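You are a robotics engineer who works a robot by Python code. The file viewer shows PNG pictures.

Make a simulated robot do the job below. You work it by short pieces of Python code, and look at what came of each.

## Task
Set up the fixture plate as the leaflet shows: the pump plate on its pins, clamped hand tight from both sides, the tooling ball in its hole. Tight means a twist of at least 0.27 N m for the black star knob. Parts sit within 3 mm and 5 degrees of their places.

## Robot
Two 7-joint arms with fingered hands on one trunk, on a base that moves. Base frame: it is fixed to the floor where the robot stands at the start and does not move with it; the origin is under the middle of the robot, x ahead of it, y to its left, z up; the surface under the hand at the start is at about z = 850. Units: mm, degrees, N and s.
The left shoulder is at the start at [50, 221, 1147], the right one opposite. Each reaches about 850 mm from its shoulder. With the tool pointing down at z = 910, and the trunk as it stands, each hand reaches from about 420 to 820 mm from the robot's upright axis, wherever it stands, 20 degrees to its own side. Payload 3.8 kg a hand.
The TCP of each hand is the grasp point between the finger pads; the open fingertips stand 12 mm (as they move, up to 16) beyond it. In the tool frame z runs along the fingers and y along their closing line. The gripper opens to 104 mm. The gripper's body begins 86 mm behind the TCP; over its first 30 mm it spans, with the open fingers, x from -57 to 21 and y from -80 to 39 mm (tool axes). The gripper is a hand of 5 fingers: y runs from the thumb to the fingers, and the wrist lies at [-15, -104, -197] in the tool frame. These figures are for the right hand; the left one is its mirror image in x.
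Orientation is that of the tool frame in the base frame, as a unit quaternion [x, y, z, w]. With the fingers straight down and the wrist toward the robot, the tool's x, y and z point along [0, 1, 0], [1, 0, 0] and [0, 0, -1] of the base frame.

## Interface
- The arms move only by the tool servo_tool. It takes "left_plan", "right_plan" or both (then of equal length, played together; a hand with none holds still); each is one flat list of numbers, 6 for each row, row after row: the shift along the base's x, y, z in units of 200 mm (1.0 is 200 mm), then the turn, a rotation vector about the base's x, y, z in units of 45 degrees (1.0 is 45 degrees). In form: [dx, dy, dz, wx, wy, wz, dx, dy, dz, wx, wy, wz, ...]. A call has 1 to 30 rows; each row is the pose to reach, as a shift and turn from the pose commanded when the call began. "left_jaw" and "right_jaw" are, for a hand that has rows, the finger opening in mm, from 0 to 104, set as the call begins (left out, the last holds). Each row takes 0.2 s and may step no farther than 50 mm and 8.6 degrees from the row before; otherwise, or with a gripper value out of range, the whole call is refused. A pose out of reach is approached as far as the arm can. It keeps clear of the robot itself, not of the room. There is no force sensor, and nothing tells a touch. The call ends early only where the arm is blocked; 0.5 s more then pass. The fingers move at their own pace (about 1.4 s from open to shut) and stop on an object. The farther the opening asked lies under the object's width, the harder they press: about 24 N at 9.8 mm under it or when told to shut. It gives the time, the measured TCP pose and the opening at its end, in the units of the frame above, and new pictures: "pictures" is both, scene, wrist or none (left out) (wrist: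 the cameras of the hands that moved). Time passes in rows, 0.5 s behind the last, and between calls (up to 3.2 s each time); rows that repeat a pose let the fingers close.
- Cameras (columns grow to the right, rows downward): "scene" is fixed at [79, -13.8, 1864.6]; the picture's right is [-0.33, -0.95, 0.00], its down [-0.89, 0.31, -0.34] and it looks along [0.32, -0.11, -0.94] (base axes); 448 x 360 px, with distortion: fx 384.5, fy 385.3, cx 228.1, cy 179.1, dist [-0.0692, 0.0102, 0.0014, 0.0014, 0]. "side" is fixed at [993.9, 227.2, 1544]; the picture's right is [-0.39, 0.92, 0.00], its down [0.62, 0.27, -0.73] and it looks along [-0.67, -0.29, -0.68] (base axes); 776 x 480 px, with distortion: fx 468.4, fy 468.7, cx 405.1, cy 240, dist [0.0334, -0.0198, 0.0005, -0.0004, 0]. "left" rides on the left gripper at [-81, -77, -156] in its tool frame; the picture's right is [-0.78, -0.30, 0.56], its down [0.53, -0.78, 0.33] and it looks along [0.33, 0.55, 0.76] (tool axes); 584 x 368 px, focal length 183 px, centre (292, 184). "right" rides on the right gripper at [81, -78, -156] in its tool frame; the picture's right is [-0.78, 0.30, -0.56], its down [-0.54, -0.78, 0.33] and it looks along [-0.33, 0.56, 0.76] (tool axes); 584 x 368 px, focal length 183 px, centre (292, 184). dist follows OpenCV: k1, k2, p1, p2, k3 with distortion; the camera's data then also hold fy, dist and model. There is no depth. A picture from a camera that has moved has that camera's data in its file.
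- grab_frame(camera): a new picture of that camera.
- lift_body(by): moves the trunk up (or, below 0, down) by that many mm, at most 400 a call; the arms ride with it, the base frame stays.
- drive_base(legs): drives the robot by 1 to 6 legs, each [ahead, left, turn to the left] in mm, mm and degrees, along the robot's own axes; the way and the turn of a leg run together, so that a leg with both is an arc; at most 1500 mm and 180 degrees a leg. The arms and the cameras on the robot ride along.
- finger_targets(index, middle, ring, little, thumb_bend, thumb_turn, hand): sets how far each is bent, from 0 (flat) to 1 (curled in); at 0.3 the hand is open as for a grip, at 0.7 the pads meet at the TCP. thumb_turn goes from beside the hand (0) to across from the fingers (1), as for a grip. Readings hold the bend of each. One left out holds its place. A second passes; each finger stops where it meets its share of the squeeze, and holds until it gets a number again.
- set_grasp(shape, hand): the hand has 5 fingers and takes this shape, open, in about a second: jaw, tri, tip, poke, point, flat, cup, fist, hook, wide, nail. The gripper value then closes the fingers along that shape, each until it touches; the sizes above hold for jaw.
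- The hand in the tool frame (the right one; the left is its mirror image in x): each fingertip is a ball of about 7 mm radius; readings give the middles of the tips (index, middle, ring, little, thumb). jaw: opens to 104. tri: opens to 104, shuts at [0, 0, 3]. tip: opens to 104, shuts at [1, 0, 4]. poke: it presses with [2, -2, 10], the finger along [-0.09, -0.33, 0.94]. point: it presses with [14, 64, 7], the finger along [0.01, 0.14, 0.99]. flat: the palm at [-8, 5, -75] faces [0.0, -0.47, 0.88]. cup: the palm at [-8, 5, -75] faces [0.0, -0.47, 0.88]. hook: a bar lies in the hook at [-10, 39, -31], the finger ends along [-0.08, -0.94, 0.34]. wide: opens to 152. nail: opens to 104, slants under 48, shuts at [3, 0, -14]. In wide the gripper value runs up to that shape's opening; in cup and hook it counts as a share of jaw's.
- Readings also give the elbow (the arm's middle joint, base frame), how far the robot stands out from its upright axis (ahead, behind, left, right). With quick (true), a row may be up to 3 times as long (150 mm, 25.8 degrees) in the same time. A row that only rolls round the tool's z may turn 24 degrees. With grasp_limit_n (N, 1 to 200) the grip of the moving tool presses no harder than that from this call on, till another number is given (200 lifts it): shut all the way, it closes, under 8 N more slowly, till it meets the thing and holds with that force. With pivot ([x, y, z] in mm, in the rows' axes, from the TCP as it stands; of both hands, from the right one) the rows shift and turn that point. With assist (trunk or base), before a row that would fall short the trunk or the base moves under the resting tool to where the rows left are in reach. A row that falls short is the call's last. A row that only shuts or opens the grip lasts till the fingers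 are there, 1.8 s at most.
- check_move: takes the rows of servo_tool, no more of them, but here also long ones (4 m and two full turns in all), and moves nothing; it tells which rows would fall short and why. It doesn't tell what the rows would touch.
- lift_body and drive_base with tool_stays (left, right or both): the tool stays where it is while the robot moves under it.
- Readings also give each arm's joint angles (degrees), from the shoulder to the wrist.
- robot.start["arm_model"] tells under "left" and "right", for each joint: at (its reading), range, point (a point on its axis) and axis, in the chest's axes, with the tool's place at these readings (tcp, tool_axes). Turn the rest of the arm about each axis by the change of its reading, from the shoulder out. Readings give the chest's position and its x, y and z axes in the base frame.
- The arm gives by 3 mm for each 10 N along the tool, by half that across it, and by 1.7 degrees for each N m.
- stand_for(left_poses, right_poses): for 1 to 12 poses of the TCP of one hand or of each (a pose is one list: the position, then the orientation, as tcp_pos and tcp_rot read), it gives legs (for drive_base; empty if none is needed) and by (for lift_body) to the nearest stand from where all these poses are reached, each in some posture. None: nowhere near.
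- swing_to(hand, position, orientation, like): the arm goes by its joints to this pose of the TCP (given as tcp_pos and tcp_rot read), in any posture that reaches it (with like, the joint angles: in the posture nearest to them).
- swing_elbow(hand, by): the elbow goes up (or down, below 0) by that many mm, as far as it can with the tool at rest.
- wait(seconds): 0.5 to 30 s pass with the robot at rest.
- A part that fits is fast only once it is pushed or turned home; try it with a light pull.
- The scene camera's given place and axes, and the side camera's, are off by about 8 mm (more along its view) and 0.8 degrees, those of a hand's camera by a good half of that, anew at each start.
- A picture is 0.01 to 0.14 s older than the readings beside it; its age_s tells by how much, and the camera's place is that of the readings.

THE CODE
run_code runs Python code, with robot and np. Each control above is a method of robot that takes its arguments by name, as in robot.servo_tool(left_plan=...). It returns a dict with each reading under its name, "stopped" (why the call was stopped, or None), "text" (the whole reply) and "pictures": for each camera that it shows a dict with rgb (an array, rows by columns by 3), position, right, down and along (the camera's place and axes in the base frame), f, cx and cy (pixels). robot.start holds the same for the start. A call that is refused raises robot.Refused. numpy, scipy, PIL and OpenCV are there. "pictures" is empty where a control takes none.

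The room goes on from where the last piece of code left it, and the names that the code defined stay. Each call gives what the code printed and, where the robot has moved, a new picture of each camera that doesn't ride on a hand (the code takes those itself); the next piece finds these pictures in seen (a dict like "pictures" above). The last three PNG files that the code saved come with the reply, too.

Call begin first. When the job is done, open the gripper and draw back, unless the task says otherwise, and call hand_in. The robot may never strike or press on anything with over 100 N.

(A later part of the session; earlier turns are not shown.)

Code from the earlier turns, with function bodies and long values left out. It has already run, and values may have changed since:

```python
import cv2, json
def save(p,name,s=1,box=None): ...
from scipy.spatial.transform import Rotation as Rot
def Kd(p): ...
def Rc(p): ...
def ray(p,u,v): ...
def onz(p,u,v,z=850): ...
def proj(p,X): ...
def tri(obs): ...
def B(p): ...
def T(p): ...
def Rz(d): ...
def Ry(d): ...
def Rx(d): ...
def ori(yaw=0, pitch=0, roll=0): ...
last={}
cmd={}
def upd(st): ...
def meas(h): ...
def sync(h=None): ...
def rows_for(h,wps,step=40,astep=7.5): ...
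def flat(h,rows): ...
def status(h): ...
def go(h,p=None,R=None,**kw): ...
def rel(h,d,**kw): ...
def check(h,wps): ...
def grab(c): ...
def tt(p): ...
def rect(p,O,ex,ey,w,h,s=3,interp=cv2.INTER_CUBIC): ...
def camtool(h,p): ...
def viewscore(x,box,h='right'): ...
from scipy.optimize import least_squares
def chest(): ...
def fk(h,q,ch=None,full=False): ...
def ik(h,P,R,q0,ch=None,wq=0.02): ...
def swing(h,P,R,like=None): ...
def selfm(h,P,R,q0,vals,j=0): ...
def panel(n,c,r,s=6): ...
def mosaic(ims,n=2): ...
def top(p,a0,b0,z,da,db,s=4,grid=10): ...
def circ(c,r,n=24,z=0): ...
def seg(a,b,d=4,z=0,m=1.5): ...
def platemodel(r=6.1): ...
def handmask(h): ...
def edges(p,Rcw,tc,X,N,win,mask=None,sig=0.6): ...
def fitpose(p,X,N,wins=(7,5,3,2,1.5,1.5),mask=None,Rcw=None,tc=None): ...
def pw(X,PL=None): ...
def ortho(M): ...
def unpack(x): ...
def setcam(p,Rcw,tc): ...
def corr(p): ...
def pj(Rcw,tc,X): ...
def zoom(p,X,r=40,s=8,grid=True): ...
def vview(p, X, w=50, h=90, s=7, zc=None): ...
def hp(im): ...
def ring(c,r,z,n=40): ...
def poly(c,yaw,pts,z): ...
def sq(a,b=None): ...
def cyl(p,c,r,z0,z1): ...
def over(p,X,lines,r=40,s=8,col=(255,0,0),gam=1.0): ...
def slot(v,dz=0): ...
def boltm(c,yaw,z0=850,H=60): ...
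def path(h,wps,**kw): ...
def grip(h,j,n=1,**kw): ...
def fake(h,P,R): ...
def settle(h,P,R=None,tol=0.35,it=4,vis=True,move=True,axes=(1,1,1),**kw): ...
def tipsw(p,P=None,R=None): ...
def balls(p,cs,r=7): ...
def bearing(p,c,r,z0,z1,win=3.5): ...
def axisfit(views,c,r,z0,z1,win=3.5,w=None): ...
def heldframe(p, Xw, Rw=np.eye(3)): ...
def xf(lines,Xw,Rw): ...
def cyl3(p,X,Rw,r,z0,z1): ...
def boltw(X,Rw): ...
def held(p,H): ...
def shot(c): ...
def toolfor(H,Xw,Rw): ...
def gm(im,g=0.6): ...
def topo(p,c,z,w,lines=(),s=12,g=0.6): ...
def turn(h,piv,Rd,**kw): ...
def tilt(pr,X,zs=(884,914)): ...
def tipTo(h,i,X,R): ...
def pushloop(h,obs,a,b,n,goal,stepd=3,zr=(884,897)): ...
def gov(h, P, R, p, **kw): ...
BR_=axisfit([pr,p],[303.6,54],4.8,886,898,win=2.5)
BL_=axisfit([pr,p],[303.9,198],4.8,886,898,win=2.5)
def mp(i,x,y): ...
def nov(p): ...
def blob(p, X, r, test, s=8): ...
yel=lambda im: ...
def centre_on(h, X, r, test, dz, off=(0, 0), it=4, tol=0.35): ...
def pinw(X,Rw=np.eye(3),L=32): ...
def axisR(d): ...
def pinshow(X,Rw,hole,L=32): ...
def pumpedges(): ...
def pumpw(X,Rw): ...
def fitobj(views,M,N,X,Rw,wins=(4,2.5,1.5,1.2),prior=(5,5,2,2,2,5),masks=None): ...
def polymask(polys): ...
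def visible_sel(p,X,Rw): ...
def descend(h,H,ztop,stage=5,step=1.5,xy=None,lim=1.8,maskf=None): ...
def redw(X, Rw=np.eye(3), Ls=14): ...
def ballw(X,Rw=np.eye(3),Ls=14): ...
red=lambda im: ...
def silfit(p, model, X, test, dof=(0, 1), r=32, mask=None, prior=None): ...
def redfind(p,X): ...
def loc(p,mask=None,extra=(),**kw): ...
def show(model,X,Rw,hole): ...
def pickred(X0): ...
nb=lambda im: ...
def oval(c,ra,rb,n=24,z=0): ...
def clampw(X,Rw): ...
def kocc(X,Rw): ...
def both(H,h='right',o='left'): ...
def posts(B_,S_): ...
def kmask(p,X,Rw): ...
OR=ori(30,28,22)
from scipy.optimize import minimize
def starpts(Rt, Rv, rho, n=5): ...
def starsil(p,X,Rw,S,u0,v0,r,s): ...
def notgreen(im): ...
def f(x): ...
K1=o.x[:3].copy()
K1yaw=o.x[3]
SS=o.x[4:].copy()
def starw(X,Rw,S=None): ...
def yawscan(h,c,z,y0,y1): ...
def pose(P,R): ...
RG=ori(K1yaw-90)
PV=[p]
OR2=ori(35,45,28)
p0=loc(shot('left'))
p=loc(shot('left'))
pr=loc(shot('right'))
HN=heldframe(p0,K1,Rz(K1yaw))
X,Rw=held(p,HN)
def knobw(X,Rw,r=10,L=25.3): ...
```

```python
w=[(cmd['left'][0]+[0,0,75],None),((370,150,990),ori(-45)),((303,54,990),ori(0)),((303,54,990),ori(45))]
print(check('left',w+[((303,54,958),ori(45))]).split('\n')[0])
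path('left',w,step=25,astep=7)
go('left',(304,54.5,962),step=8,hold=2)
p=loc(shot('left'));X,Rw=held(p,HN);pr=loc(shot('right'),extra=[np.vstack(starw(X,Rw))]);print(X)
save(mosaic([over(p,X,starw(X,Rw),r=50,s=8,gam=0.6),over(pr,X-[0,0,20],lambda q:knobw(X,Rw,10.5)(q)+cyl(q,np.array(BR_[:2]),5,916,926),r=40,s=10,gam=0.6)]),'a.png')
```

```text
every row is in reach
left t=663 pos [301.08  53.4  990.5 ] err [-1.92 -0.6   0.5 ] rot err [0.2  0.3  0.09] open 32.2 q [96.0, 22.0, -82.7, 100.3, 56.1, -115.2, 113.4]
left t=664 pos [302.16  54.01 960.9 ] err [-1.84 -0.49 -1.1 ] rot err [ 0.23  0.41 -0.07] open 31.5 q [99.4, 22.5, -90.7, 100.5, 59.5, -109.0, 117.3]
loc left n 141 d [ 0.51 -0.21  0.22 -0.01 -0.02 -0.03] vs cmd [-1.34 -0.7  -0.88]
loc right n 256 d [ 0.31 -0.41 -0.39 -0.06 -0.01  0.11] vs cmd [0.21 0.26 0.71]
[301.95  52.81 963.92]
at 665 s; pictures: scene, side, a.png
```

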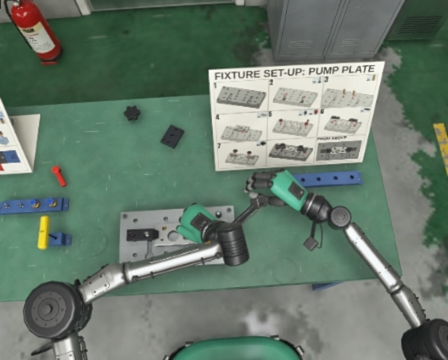

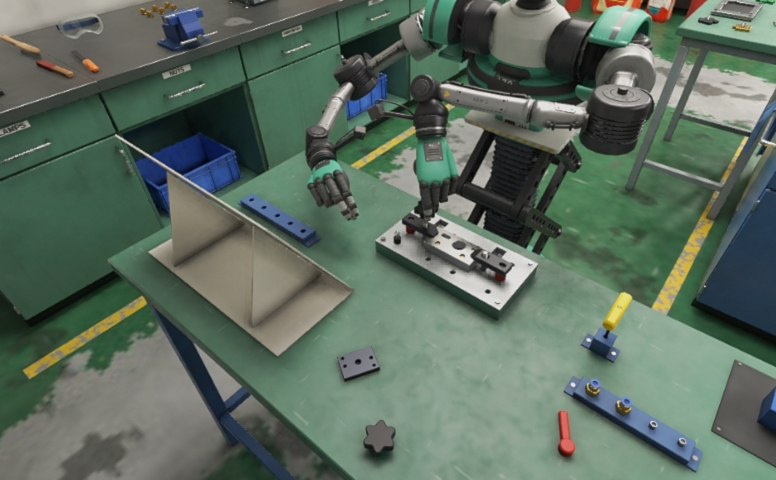

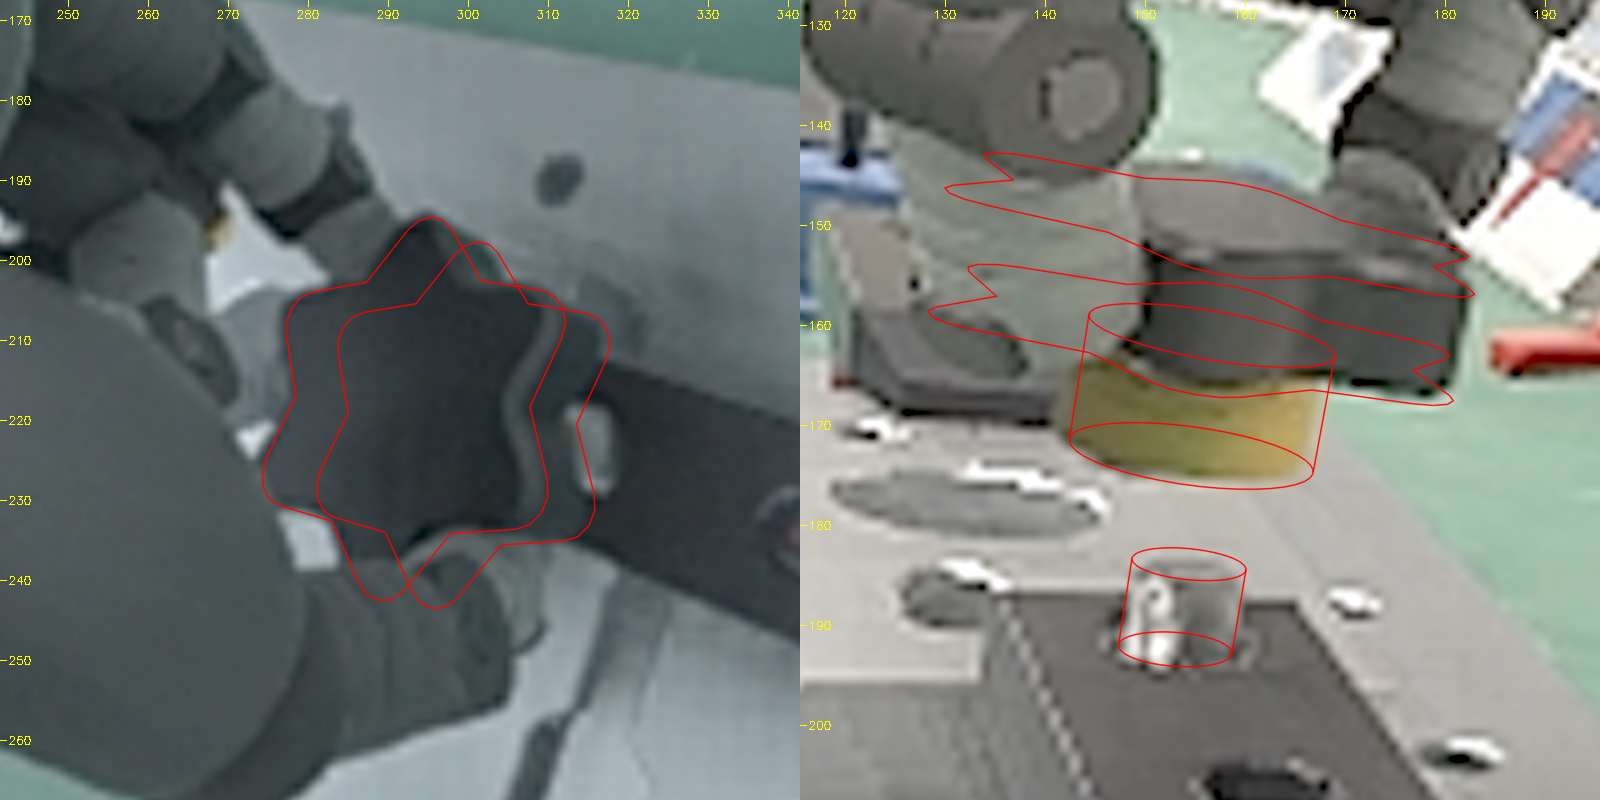

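```python
def tcpfor(c,z,yaw,H=None):
    H=HN if H is None else H;R=ori(yaw);o=R@H[0];return np.array([c[0]-o[0],c[1]-o[1],z]),R
DRY=[]
off0=np.array([1.4,0.7,0.9])
for yaw in np.arange(45,-136,-30):
    P,R=tcpfor(BR_,958,yaw)
    go('left',P+off0,R,astep=7.5,hold=1,quiet=True)
    p=loc(shot('left'),verbose=False);X,Rw=held(p,HN);pr=loc(shot('right'),extra=[np.vstack(starw(X,Rw))],verbose=False)
    DRY.append((yaw,p,pr))
    print(yaw,'vis-cmd',p['Pv']-p['cP'],'read-cmd',p['P']-p['cP'],'rot',np.degrees(Rot.from_matrix(p['Rv']@p['cR'].T).as_rotvec()),last['left_joint angles'])
save(mosaic([over(pr,held(p,HN)[0]-[0,0,16],lambda q:knobw(*held(p,HN),11)(q),r=34,s=7,gam=0.6) for y,p,pr in DRY],4),'a.png')
```

```text
45 vis-cmd [-1.97 -0.63 -2.25] read-cmd [-3.35 -1.77 -1.6 ] rot [ 0.28  0.32 -0.06] [100.4, 22.7, -92.1, 100.7, 60.3, -108.0, 117.9]
15 vis-cmd [-1.71 -1.37 -1.78] read-cmd [-2.65 -3.35 -1.4 ] rot [ 0.4   0.05 -0.06] [103.9, 32.7, -96.0, 110.7, 57.1, -88.5, 94.3]
-15 vis-cmd [-2.16 -1.27 -1.57] read-cmd [-3.5  -0.34 -0.8 ] rot [-0.26 -0.16  0.12] [102.0, 42.6, -94.3, 114.5, 59.4, -68.5, 63.8]
-45 vis-cmd [-2.9  -0.53 -0.88] read-cmd [-2.94 -0.18 -0.9 ] rot [-0.2   0.05  0.12] [100.1, 47.2, -92.5, 109.5, 78.4, -53.6, 21.7]
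-75 vis-cmd [-3.22 -0.25 -1.57] read-cmd [-2.73  0.13 -1.  ] rot [-0.11  0.02 -0.07] [95.2, 44.3, -86.8, 97.6, 103.8, -57.6, -26.2]
-105 vis-cmd [-2.53 -0.24 -1.82] read-cmd [-2.02 -0.07 -1.2 ] rot [-0.08  0.06  0.04] [92.4, 35.2, -82.3, 81.6, 117.3, -75.3, -62.3]
-135 vis-cmd [-3.19  0.51 -1.54] read-cmd [-2.37  0.06  0.6 ] rot [-0.18 -0.06  0.05] [93.4, 23.6, -82.1, 65.1, 121.0, -95.5, -90.9]
at 674 s; pictures: scene, side, a.png
```

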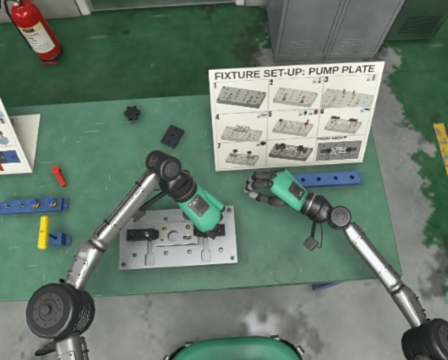

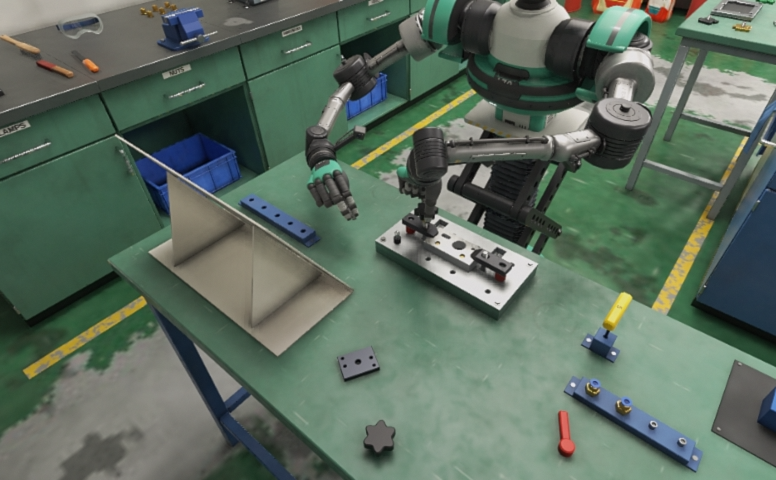

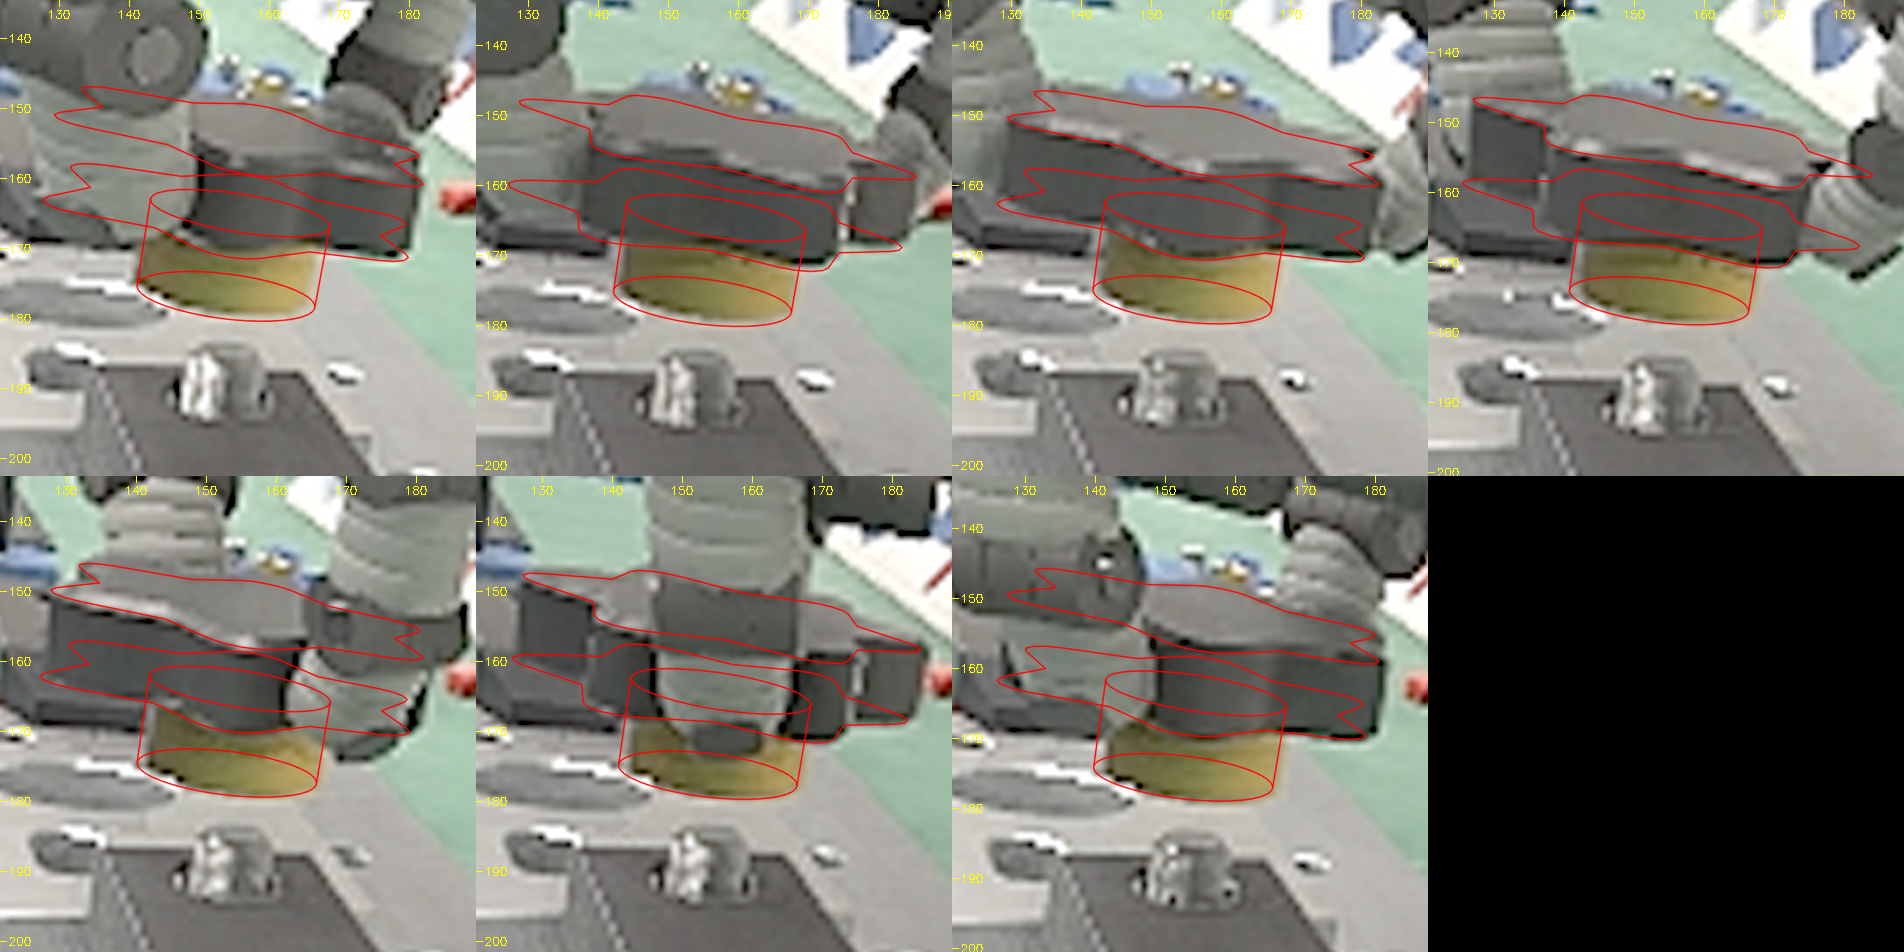

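```python
def starMN(S=None,k=3):
    S=SS if S is None else S;q=starpts(*S[:3]);q2=np.roll(q,-1,0);M=[];N=[]
    for a,b in zip(q,q2):
        L=np.linalg.norm(b-a);n=max(1,int(round(L/2.)));t=(b-a)/L
        for i in range(n): M.append(a+(b-a)*(i+.5)/n);N.append([t[1],-t[0],0])
    return np.array(M),np.array(N)
def brass(im):
    im=im.astype(float);return np.clip(((im[...,0]+im[...,1])/2-im[...,2])/(im.sum(-1)/3+10)/0.55,0,1)*(im[...,0]>im[...,1]*0.85)
def hubfit(pr,Xb,r=11.,verbose=False):
    # Xb: centre of the hub's lower face; gives the sideways and upward error from the brass outline
    d=Xb-pr['position'];d[2]=0;d/=np.linalg.norm(d);e=np.array([d[1],-d[0],0]);s=10
    im=rect(pr,Xb-e*18+[0,0,12],e,[0,0,-1],36,24,s);m=brass(im)
    # outline of the model in this same picture
    def q(P):
        o=pr['position'];w=P-o;t=((Xb-o)@d)/(w@d);Y=o+w*t[:,None];return np.c_[((Y-Xb)@e+18)*s,(12-(Y-Xb)[:,2])*s]
    pk=np.percentile(m[m>0.3],60) if (m>0.3).sum()>50 else 1;m=np.clip(m/pk,0,1)
    low=(np.arange(24*s)>(12-3.0)*s)[:,None]
    def f(x):
        Y=Xb+e*x[0]+[0,0,x[1]];P=q(np.vstack([ring(Y,r,Y[2]),ring(Y,r,Y[2]+14)]))
        k=cv2.fillConvexPoly(np.zeros(m.shape,'u1'),np.round(cv2.convexHull(P.astype('f4'))*16).astype('i4'),255,cv2.LINE_AA,4)/255.
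        return (((cv2.blur(k,(9,9))-m)*low)**2).sum()
    o=minimize(f,[0,0],method='Nelder-Mead',options=dict(initial_simplex=[[0,0],[1,0],[0,1]],xatol=0.02,fatol=0.3))
    return o.x,e,o.fun,m
res=[];ims=[]
for y,p,pr in DRY:
    X,Rw=held(p,HN);Xb=X+Rw@[0,0,-25.3]
    x,e,fv,m=hubfit(pr,Xb);res.append((p['Rv'].T@e,x[0]));ims.append(np.dstack([m*255]*3).astype('u1'))
    print(y,Xb,x,round(fv),[round(hubfit(pr,Xb,r)[2]) for r in (10.5,11.5)])
A=np.array([[*a[:2],1] for a,b in res]);sol=np.linalg.lstsq(A,np.array([b for a,b in res]),rcond=None)[0];print(sol,A@sol-[b for a,b in res])
save(mosaic(ims,4),'a.png')
```

```text
45 [302.26  53.91 934.14] [-0.19  0.92] 781 [735, 944]
15 [302.65  53.21 934.62] [0.61 1.  ] 690 [627, 859]
-15 [302.31  53.05 934.82] [0.79 0.66] 690 [630, 870]
-45 [301.5   53.78 935.51] [1.09 0.51] 680 [619, 858]
-75 [301.2   54.07 934.83] [1.18 0.3 ] 849 [803, 1040]
-105 [301.86  54.07 934.57] [1.12 0.3 ] 752 [725, 935]
-135 [301.22  54.76 934.85] [1.27 0.03] 785 [735, 997]
[0.72 0.17 0.56] [ 0.23 -0.25 -0.04 -0.01  0.1   0.15 -0.19]
at 674 s; pictures: a.png
```

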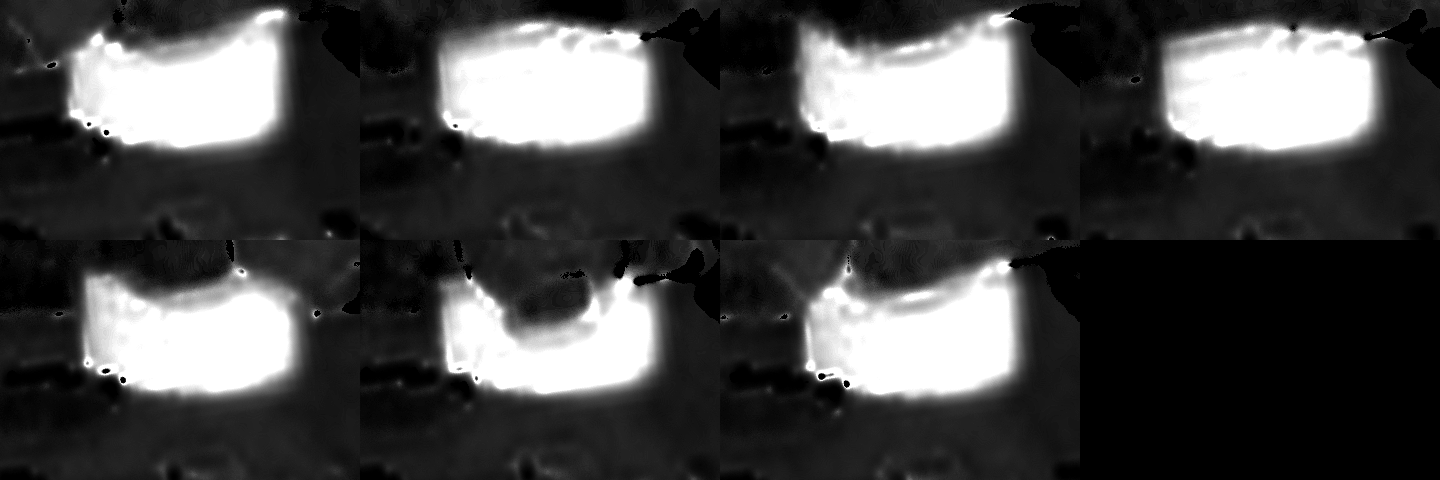

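```python
HB=(np.array([0.45,-1.05,22.0]),HN[1])
YT=np.array([-135,-105,-75,-45,-15,15,45.])
OFFR=np.array([[2.7,-0.4,1.6],[2.5,0.1,1.6],[2.6,0.3,1.5],[2.5,0.6,1.3],[1.9,1.1,1.5],[1.6,1.2,1.8],[1.5,0.9,1.9]])
JOB=dict(c=np.array(BR_[:2]),OFF=OFFR,x=np.zeros(3))
def kpose(yaw,zb):
    # command for the hub's lower face at zb over the bolt
    R=ori(yaw);off=np.array([np.interp(yaw,YT,JOB['OFF'][:,i]) for i in range(3)])
    return np.array([*JOB['c'],zb])-R@HB[0]+off+JOB['x'],R
def klook(tag='',pic=None):
    p=nov(shot('left'));X,Rw=held(p,HN);ex=[np.vstack(starw(X,Rw))];loc(p,extra=ex,verbose=False)
    pr=loc(shot('right'),extra=ex+[np.vstack([ring(JOB['c'],12,z) for z in (915,940)])],verbose=False)
    Xb,_=held(p,HB);x,e,fv,m=hubfit(pr,Xb,10.5);Xo=Xb+e*x[0]+[0,0,x[1]]
    rv=np.degrees(Rot.from_matrix(p['Rv']@p['cR'].T).as_rotvec())
    print(tag,'hub(left)',Xb,'hub(obs) a %.2f z %.2f'%(Xo[0],Xo[2]),'lag',p['Pv']-p['cP'],'rot',rv,'tips',p['tips'][[0,4]].ravel())
    p['Xb']=Xb;pr['Xo']=Xo
    return p,pr
def kpic(p,pr):
    X,Rw=held(p,HN);Xo=pr['Xo']
    return mosaic([over(p,X,starw(X,Rw),r=42,s=7,gam=0.6),over(pr,[*JOB['c'],930],lambda q:[ring(Xo,10.5,Xo[2])],r=42,s=7,gam=0.6)])
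path('left',[kpose(y,934) for y in np.arange(-120,56,15)],astep=15,quiet=True)
path('left',[kpose(50,931),kpose(45,930)],step=3,hold=1,quiet=True)
p,pr=klook('hover')
save(kpic(p,pr),'a.png')
```

```text
hover hub(left) [303.24  54.46 930.14] hub(obs) a 303.41 z 929.32 lag [-1.16 -0.26 -1.76] rot [ 0.37  0.19 -0.  ] tips [  0.5  23.2   4.   -0.1 -25.1   2.4]
at 678 s; pictures: scene, side, a.png
```

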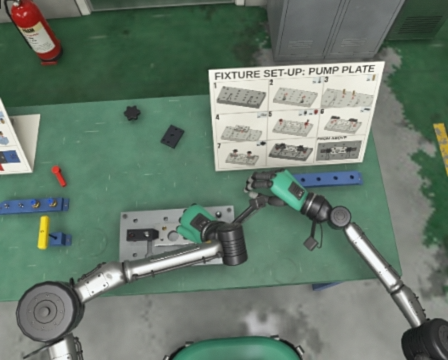

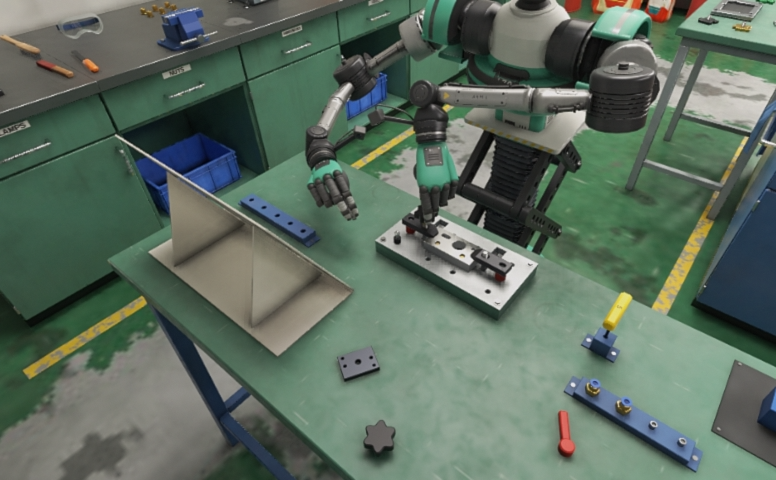

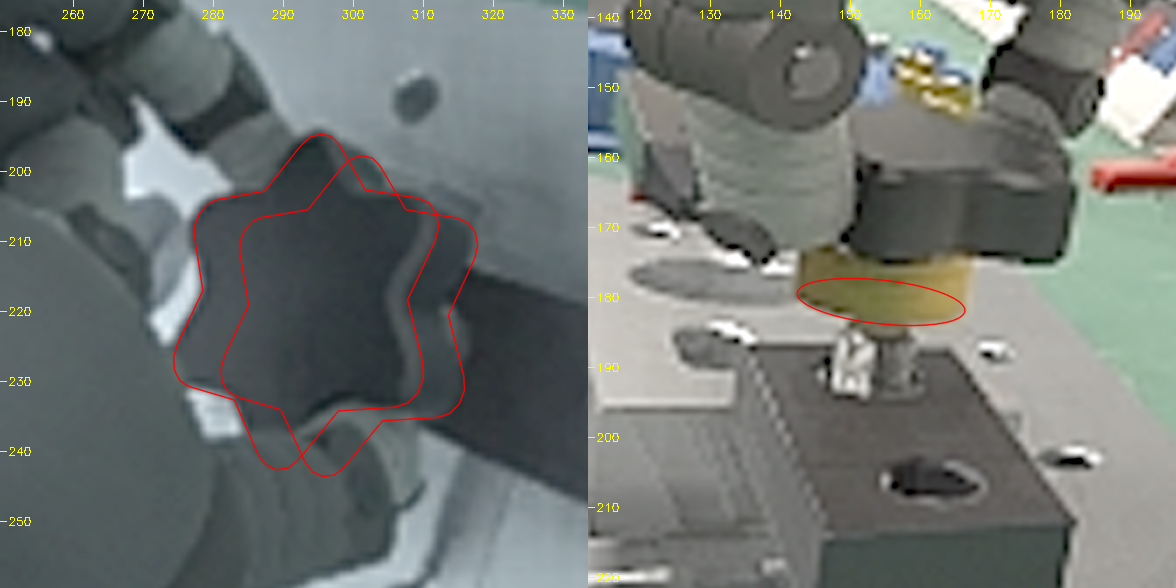

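```python
SM,SN=starMN()
KLEN=25.3
def fingermask(q,p):
    # leave out what the holding hand's fingers cover in view q
    m=np.zeros((368,584),'u1');R=p['Rv'];t=tipsw(p);
    for c,up,r in ((t[0],R@np.array([0,14,-22.]),9),(t[4],R@np.array([0,-16,-20.]),12)):
        if np.linalg.norm(c-q['position'])<np.linalg.norm((t[0]+t[4])/2-q['position'])+8 :
            pts=np.vstack([proj(q,L) for L in balls(q,[c,c+up],r)])
        else: pts=np.vstack([proj(q,L) for L in balls(q,[c+up*0.5,c+up],r)])
        cv2.fillPoly(m,[cv2.convexHull(pts.astype('i4'))],1)
    if q['cam']==p['cam']: cv2.fillPoly(m,[np.array([[0,150],[250,185],[278,228],[284,236],[300,236],[300,368],[0,368]],'i4')],1)
    return m==0
def knobMN(q,X,Rw):
    C=Rw.T@(q['position']-X);face=((C-SM)[:,:2]*SN[:,:2]).sum(1)/np.linalg.norm((C-SM)[:,:2],axis=1)
    from matplotlib.path import Path
    return C,face
def inpoly(P,pts): return np.array([cv2.pointPolygonTest(P.astype('f4'),(float(a),float(b)),True) for a,b in pts])
def knobpts(q,X,Rw,hub=True):
    C=Rw.T@(q['position']-X);face=((C-SM)[:,:2]*SN[:,:2]).sum(1)/np.linalg.norm((C-SM)[:,:2],axis=1)
    o=starpts(*SS[:3]);Tp=proj(q,o@Rw.T+X);Bt=proj(q,(o-[0,0,SS[3]])@Rw.T+X)
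    Mt=SM;Mb=SM-[0,0,SS[3]]
    kt=(face<-0.25)&(inpoly(Bt,proj(q,Mt@Rw.T+X))<-0.5);kb=(face>0.25)&(inpoly(Tp,proj(q,Mb@Rw.T+X))<-0.5)
    M=[Mt[kt],Mb[kb]];N=[SN[kt],SN[kb]]
    if hub and C[2]/np.linalg.norm(C[:2])<0.7:
        a0=np.arctan2(C[1],C[0]);t=a0+np.radians(np.linspace(-65,65,16));n=np.c_[np.cos(t),np.sin(t),0*t]
        M.append(n*10.5-[0,0,KLEN]);N.append(n)
        for sg in (1,-1):
            n=np.array([np.cos(a0+sg*np.pi/2),np.sin(a0+sg*np.pi/2),0]);M.append(np.array([n*10.5-[0,0,KLEN-z] for z in (2,3,4,5,6,7)]));N.append(np.tile(n,(6,1)))
    return np.vstack(M),np.vstack(N)
def fitknob(views,X,Rw,hand=None,wins=(2.5,1.5,1.2),prior=(2,2,2,5,5,5),verbose=True):
    X=np.array(X,float);d=np.zeros(6)
    def pose(d): return X+d[:3],Rot.from_rotvec(np.radians(d[3:])).as_matrix()@Rw
    masks=[fingermask(q,hand) if hand is not None else handmask(q['cam']) for q in views]
    for w in wins:
        x,r=pose(d);MN=[knobpts(q,x,r) for q in views]
        E=[edges(q,Rc(q),q['position'],M@r.T+x,N@r.T,w,m) for q,(M,N),m in zip(views,MN,masks)]
        def f(d):
            x,r=pose(d);res=[]
            for q,(M,N),(e,n2,ok) in zip(views,MN,E):
                r_=((pj(Rc(q),q['position'],M[ok]@r.T+x)-e[ok])*n2[ok]).sum(1)/max(0.4,w/4);res.append(np.sign(r_)*np.sqrt(np.log1p(r_**2))*0.6)
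            return np.concatenate(res+[d/np.array(prior)])
        o=least_squares(f,d);d=o.x
    x,r=pose(d)
    if verbose: print('knob',x,'hub',x+r@[0,0,-KLEN],'ypr',Rot.from_matrix(r).as_euler('ZYX',degrees=True),'axis tilt',np.degrees(r[:2,2]),'n',[int(e[2].sum()) for e in E],'med',np.median(np.abs(o.fun)).round(2))
    return x,r
for y,p_,pr_ in DRY+[(45,p,pr)]:
    x,r=fitknob([p_,pr_],*held(p_,HN),hand=p_);h=heldframe(p_,x,r);print('   in hand',h[0],'tilt',np.degrees(h[1][:2,2]))
save(mosaic([over(p,x,starw(x,r),r=42,s=9,gam=0.6),over(pr,[*JOB['c'],935],knobw(x,r,10.5),r=42,s=9,gam=0.6)]),'a.png')
```

```text
knob [302.24  54.54 960.05] hub [302.12  55.11 934.75] ypr [134.21  -1.12  -0.7 ] axis tilt [ 0.27 -1.29] n [35, 47] med 0.26
   in hand [ 0.53 -0.77 -3.4 ] tilt [-0.68 -0.75]
knob [302.78  52.91 961.06] hub [302.95  53.99 935.78] ypr [104.77  -2.26  -1.  ] axis tilt [-0.39 -2.44] n [36, 62] med 0.38
   in hand [-0.26 -1.12 -3.94] tilt [-1.86 -0.95]
knob [302.57  52.93 960.91] hub [303.02  53.89 935.63] ypr [75.35 -2.35 -0.45] axis tilt [-1.03 -2.16] n [37, 59] med 0.33
   in hand [-0.26 -0.81 -3.58] tilt [-2.56 -0.21]
knob [302.05  53.37 961.57] hub [302.43  54.41 936.3 ] ypr [46.78 -2.31  0.99] axis tilt [-0.86 -2.36] n [34, 59] med 0.38
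   in hand [-0.11 -0.47 -3.55] tilt [-2.45  1.15]
knob [301.57  53.03 960.59] hub [301.53  53.93 935.3 ] ypr [16.65 -0.49  1.96] axis tilt [ 0.09 -2.02] n [32, 43] med 0.36
   in hand [-0.05 -0.05 -3.25] tilt [-0.48  2.08]
knob [302.58  53.34 960.35] hub [302.22  53.49 935.05] ypr [-15.02   0.88   0.13] axis tilt [ 0.82 -0.35] n [30, 57] med 0.33
   in hand [ 0.75 -0.63 -3.27] tilt [0.85 0.22]
knob [301.31  53.58 960.34] hub [301.97  54.17 935.05] ypr [-43.99  -0.14   2.  ] axis tilt [-1.48 -1.34] n [37, 45] med 0.31
   in hand [ 0.86 -0.38 -2.97] tilt [0.07 2.08]
knob [303.6   54.37 955.13] hub [303.41  55.2  929.85] ypr [134.87  -1.63  -1.03] axis tilt [ 0.42 -1.89] n [37, 44] med 0.32
   in hand [ 0.31 -0.81 -2.99] tilt [-1.23 -0.91]
at 678 s; pictures: a.png
```

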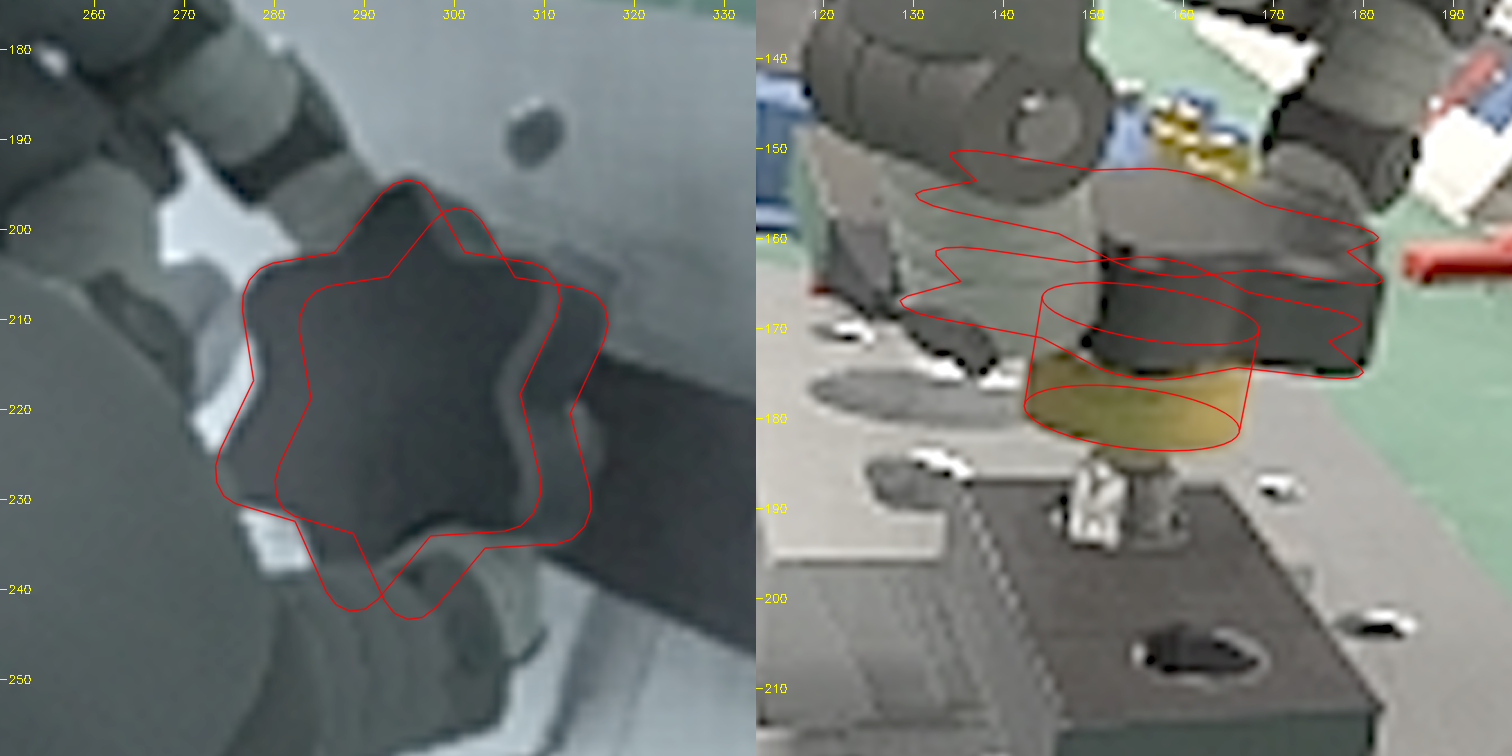

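```python
JOB['x']=np.array([-0.3,-0.6,0])
for zb in (928.5,927,925.8,924.6,923.4):
    go('left',*kpose(45,zb),step=0.8,hold=1,quiet=True)
    p,pr=klook('zb %.1f'%zb)
    if pr['Xo'][2]-zb>1.0: print('held up');break
save(kpic(p,pr),'a.png')
```

```text
zb 928.5 hub(left) [302.48  53.48 928.68] hub(obs) a 302.75 z 927.86 lag [-1.62 -0.58 -1.72] rot [0.22 0.21 0.04] tips [  0.5  23.2   4.   -0.1 -25.1   2.4]
zb 927.0 hub(left) [303.13  53.4  926.48] hub(obs) a 303.11 z 925.57 lag [-0.93 -0.66 -2.42] rot [0.23 0.31 0.08] tips [  0.5  23.2   4.   -0.1 -25.1   2.4]
zb 925.8 hub(left) [303.22  53.26 926.68] hub(obs) a 303.26 z 925.73 lag [-0.84 -0.8  -1.02] rot [0.23 0.31 0.07] tips [  0.5  23.2   4.   -0.1 -25.1   2.4]
zb 924.6 hub(left) [302.64  53.33 925.39] hub(obs) a 302.93 z 924.62 lag [-1.47 -0.71 -1.11] rot [0.19 0.17 0.03] tips [  0.5  23.2   4.   -0.1 -25.1   2.4]
zb 923.4 hub(left) [303.23  53.19 924.42] hub(obs) a 303.31 z 923.22 lag [-0.88 -0.87 -0.89] rot [0.24 0.18 0.05] tips [  0.5  23.2   4.   -0.1 -25.1   2.4]
at 681 s; pictures: scene, side, a.png
```

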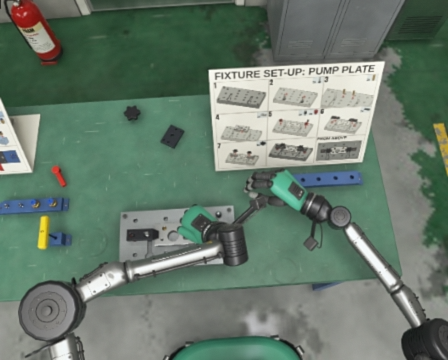

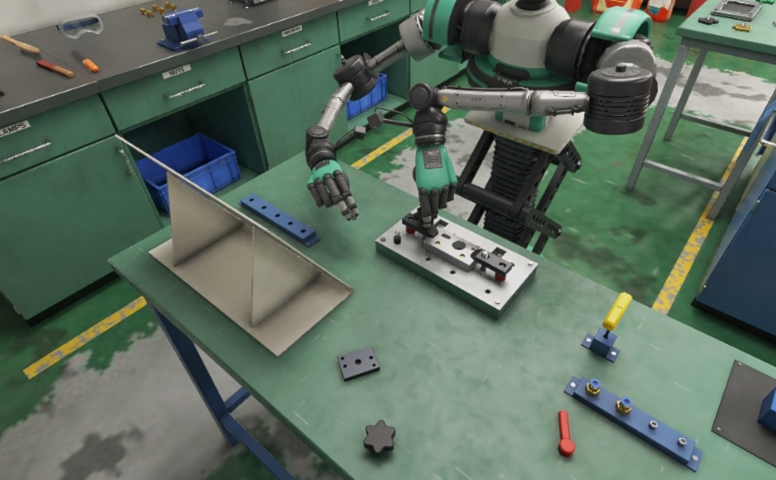

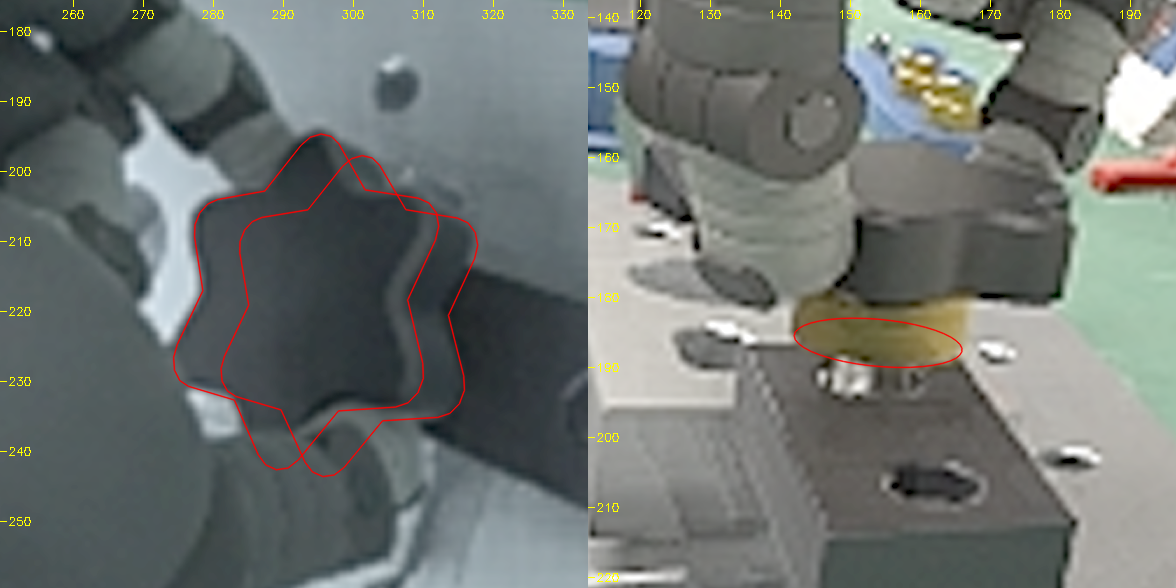

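```python
JOB['x']=np.array([-0.3,-0.4,0])
for zb in (922.4,921.4,920.4,919.4):
    go('left',*kpose(45,zb),step=0.8,hold=1,quiet=True)
    p,pr=klook('zb %.1f'%zb)
    if pr['Xo'][2]-zb>1.0: print('held up');break
save(kpic(p,pr),'a.png')
```

```text
zb 922.4 hub(left) [302.39  53.29 924.07] hub(obs) a 302.81 z 923.17 lag [-1.78 -0.98 -0.23] rot [0.25 0.01 0.09] tips [  0.5  23.2   4.   -0.1 -25.1   2.4]
zb 921.4 hub(left) [302.8   53.36 923.26] hub(obs) a 302.84 z 923.08 lag [-1.37 -0.91 -0.04] rot [0.25 0.   0.11] tips [  0.3  22.5   3.5  -0.1 -25.1   2.4]
held up
at 683 s; pictures: scene, side, a.png
```

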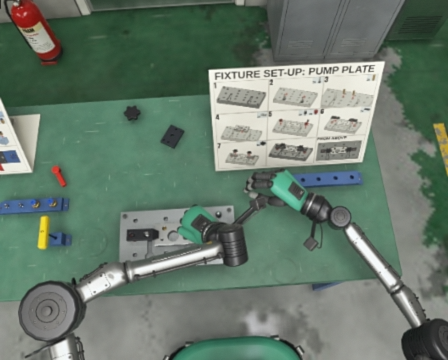

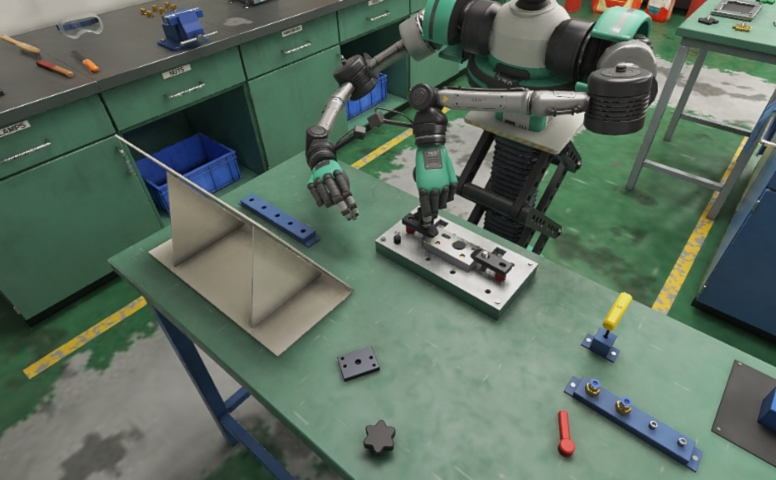

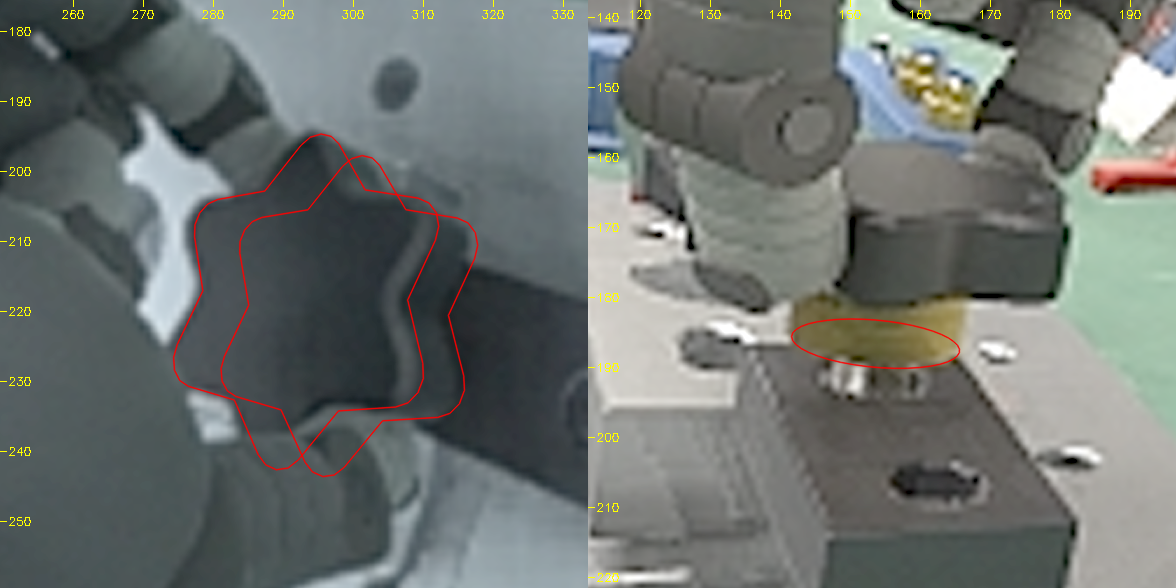

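```python
def kturn(y0,y1,z0,z1,astep=7.5,**kw):
    n=max(1,int(np.ceil(abs(y1-y0)/astep-1e-6)))
    return path('left',[kpose(y0+(y1-y0)*i/n,z0+(z1-z0)*i/n) for i in range(1,n+1)],astep=astep+0.1,quiet=True,**kw)
y=45;zb=921.4;ims=[]
while y>-135:
    kturn(y,y-30,zb,zb-0.12,hold=1);y-=30;zb-=0.12
    p,pr=klook('yaw %d zb %.1f'%(y,zb));ims.append(kpic(p,pr))
    if np.abs(p['tips'][[0,4],0]).max()>2.5 or np.linalg.norm(p['Xb'][:2]-JOB['c'])>2: print('check');break
save(mosaic(ims,2),'a.png',0.8)
```

```text
yaw 15 zb 921.3 hub(left) [302.88  53.84 923.21] hub(obs) a 303.63 z 922.65 lag [-1.49 -0.63  0.13] rot [ 0.02 -0.25  0.33] tips [  0.3  22.5   3.5  -1.3 -23.3   2.3]
yaw -15 zb 921.2 hub(left) [302.89  54.19 922.75] hub(obs) a 303.46 z 922.09 lag [-1.76 -0.23  0.09] rot [ 0.13 -0.2   0.12] tips [  0.3  22.5   3.5  -1.3 -23.3   2.3]
yaw -45 zb 921.0 hub(left) [302.83  52.98 922.97] hub(obs) a 303.05 z 922.22 lag [-2.44 -0.94  0.63] rot [ 0.12 -0.27  0.11] tips [  0.3  22.5   3.5  -1.3 -23.3   2.3]
yaw -75 zb 920.9 hub(left) [302.73  52.98 922.67] hub(obs) a 303.11 z 922.15 lag [-2.56 -0.59  0.25] rot [ 0.   -0.05 -0.1 ] tips [  0.3  22.5   3.5   0.  -23.9   2.8]
yaw -105 zb 920.8 hub(left) [302.39  53.05 922.31] hub(obs) a 303.07 z 921.68 lag [-2.84 -0.22 -0.09] rot [-0.3  -0.17  0.29] tips [  0.3  22.5   3.5   0.  -23.9   2.8]
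yaw -135 zb 920.7 hub(left) [302.79  52.95 922.28] hub(obs) a 303.06 z 921.95 lag [-2.63  0.18 -0.  ] rot [-0.29 -0.13  0.05] tips [  0.3  22.5   3.5   0.  -23.9   2.8]
at 691 s; pictures: scene, side, a.png
```

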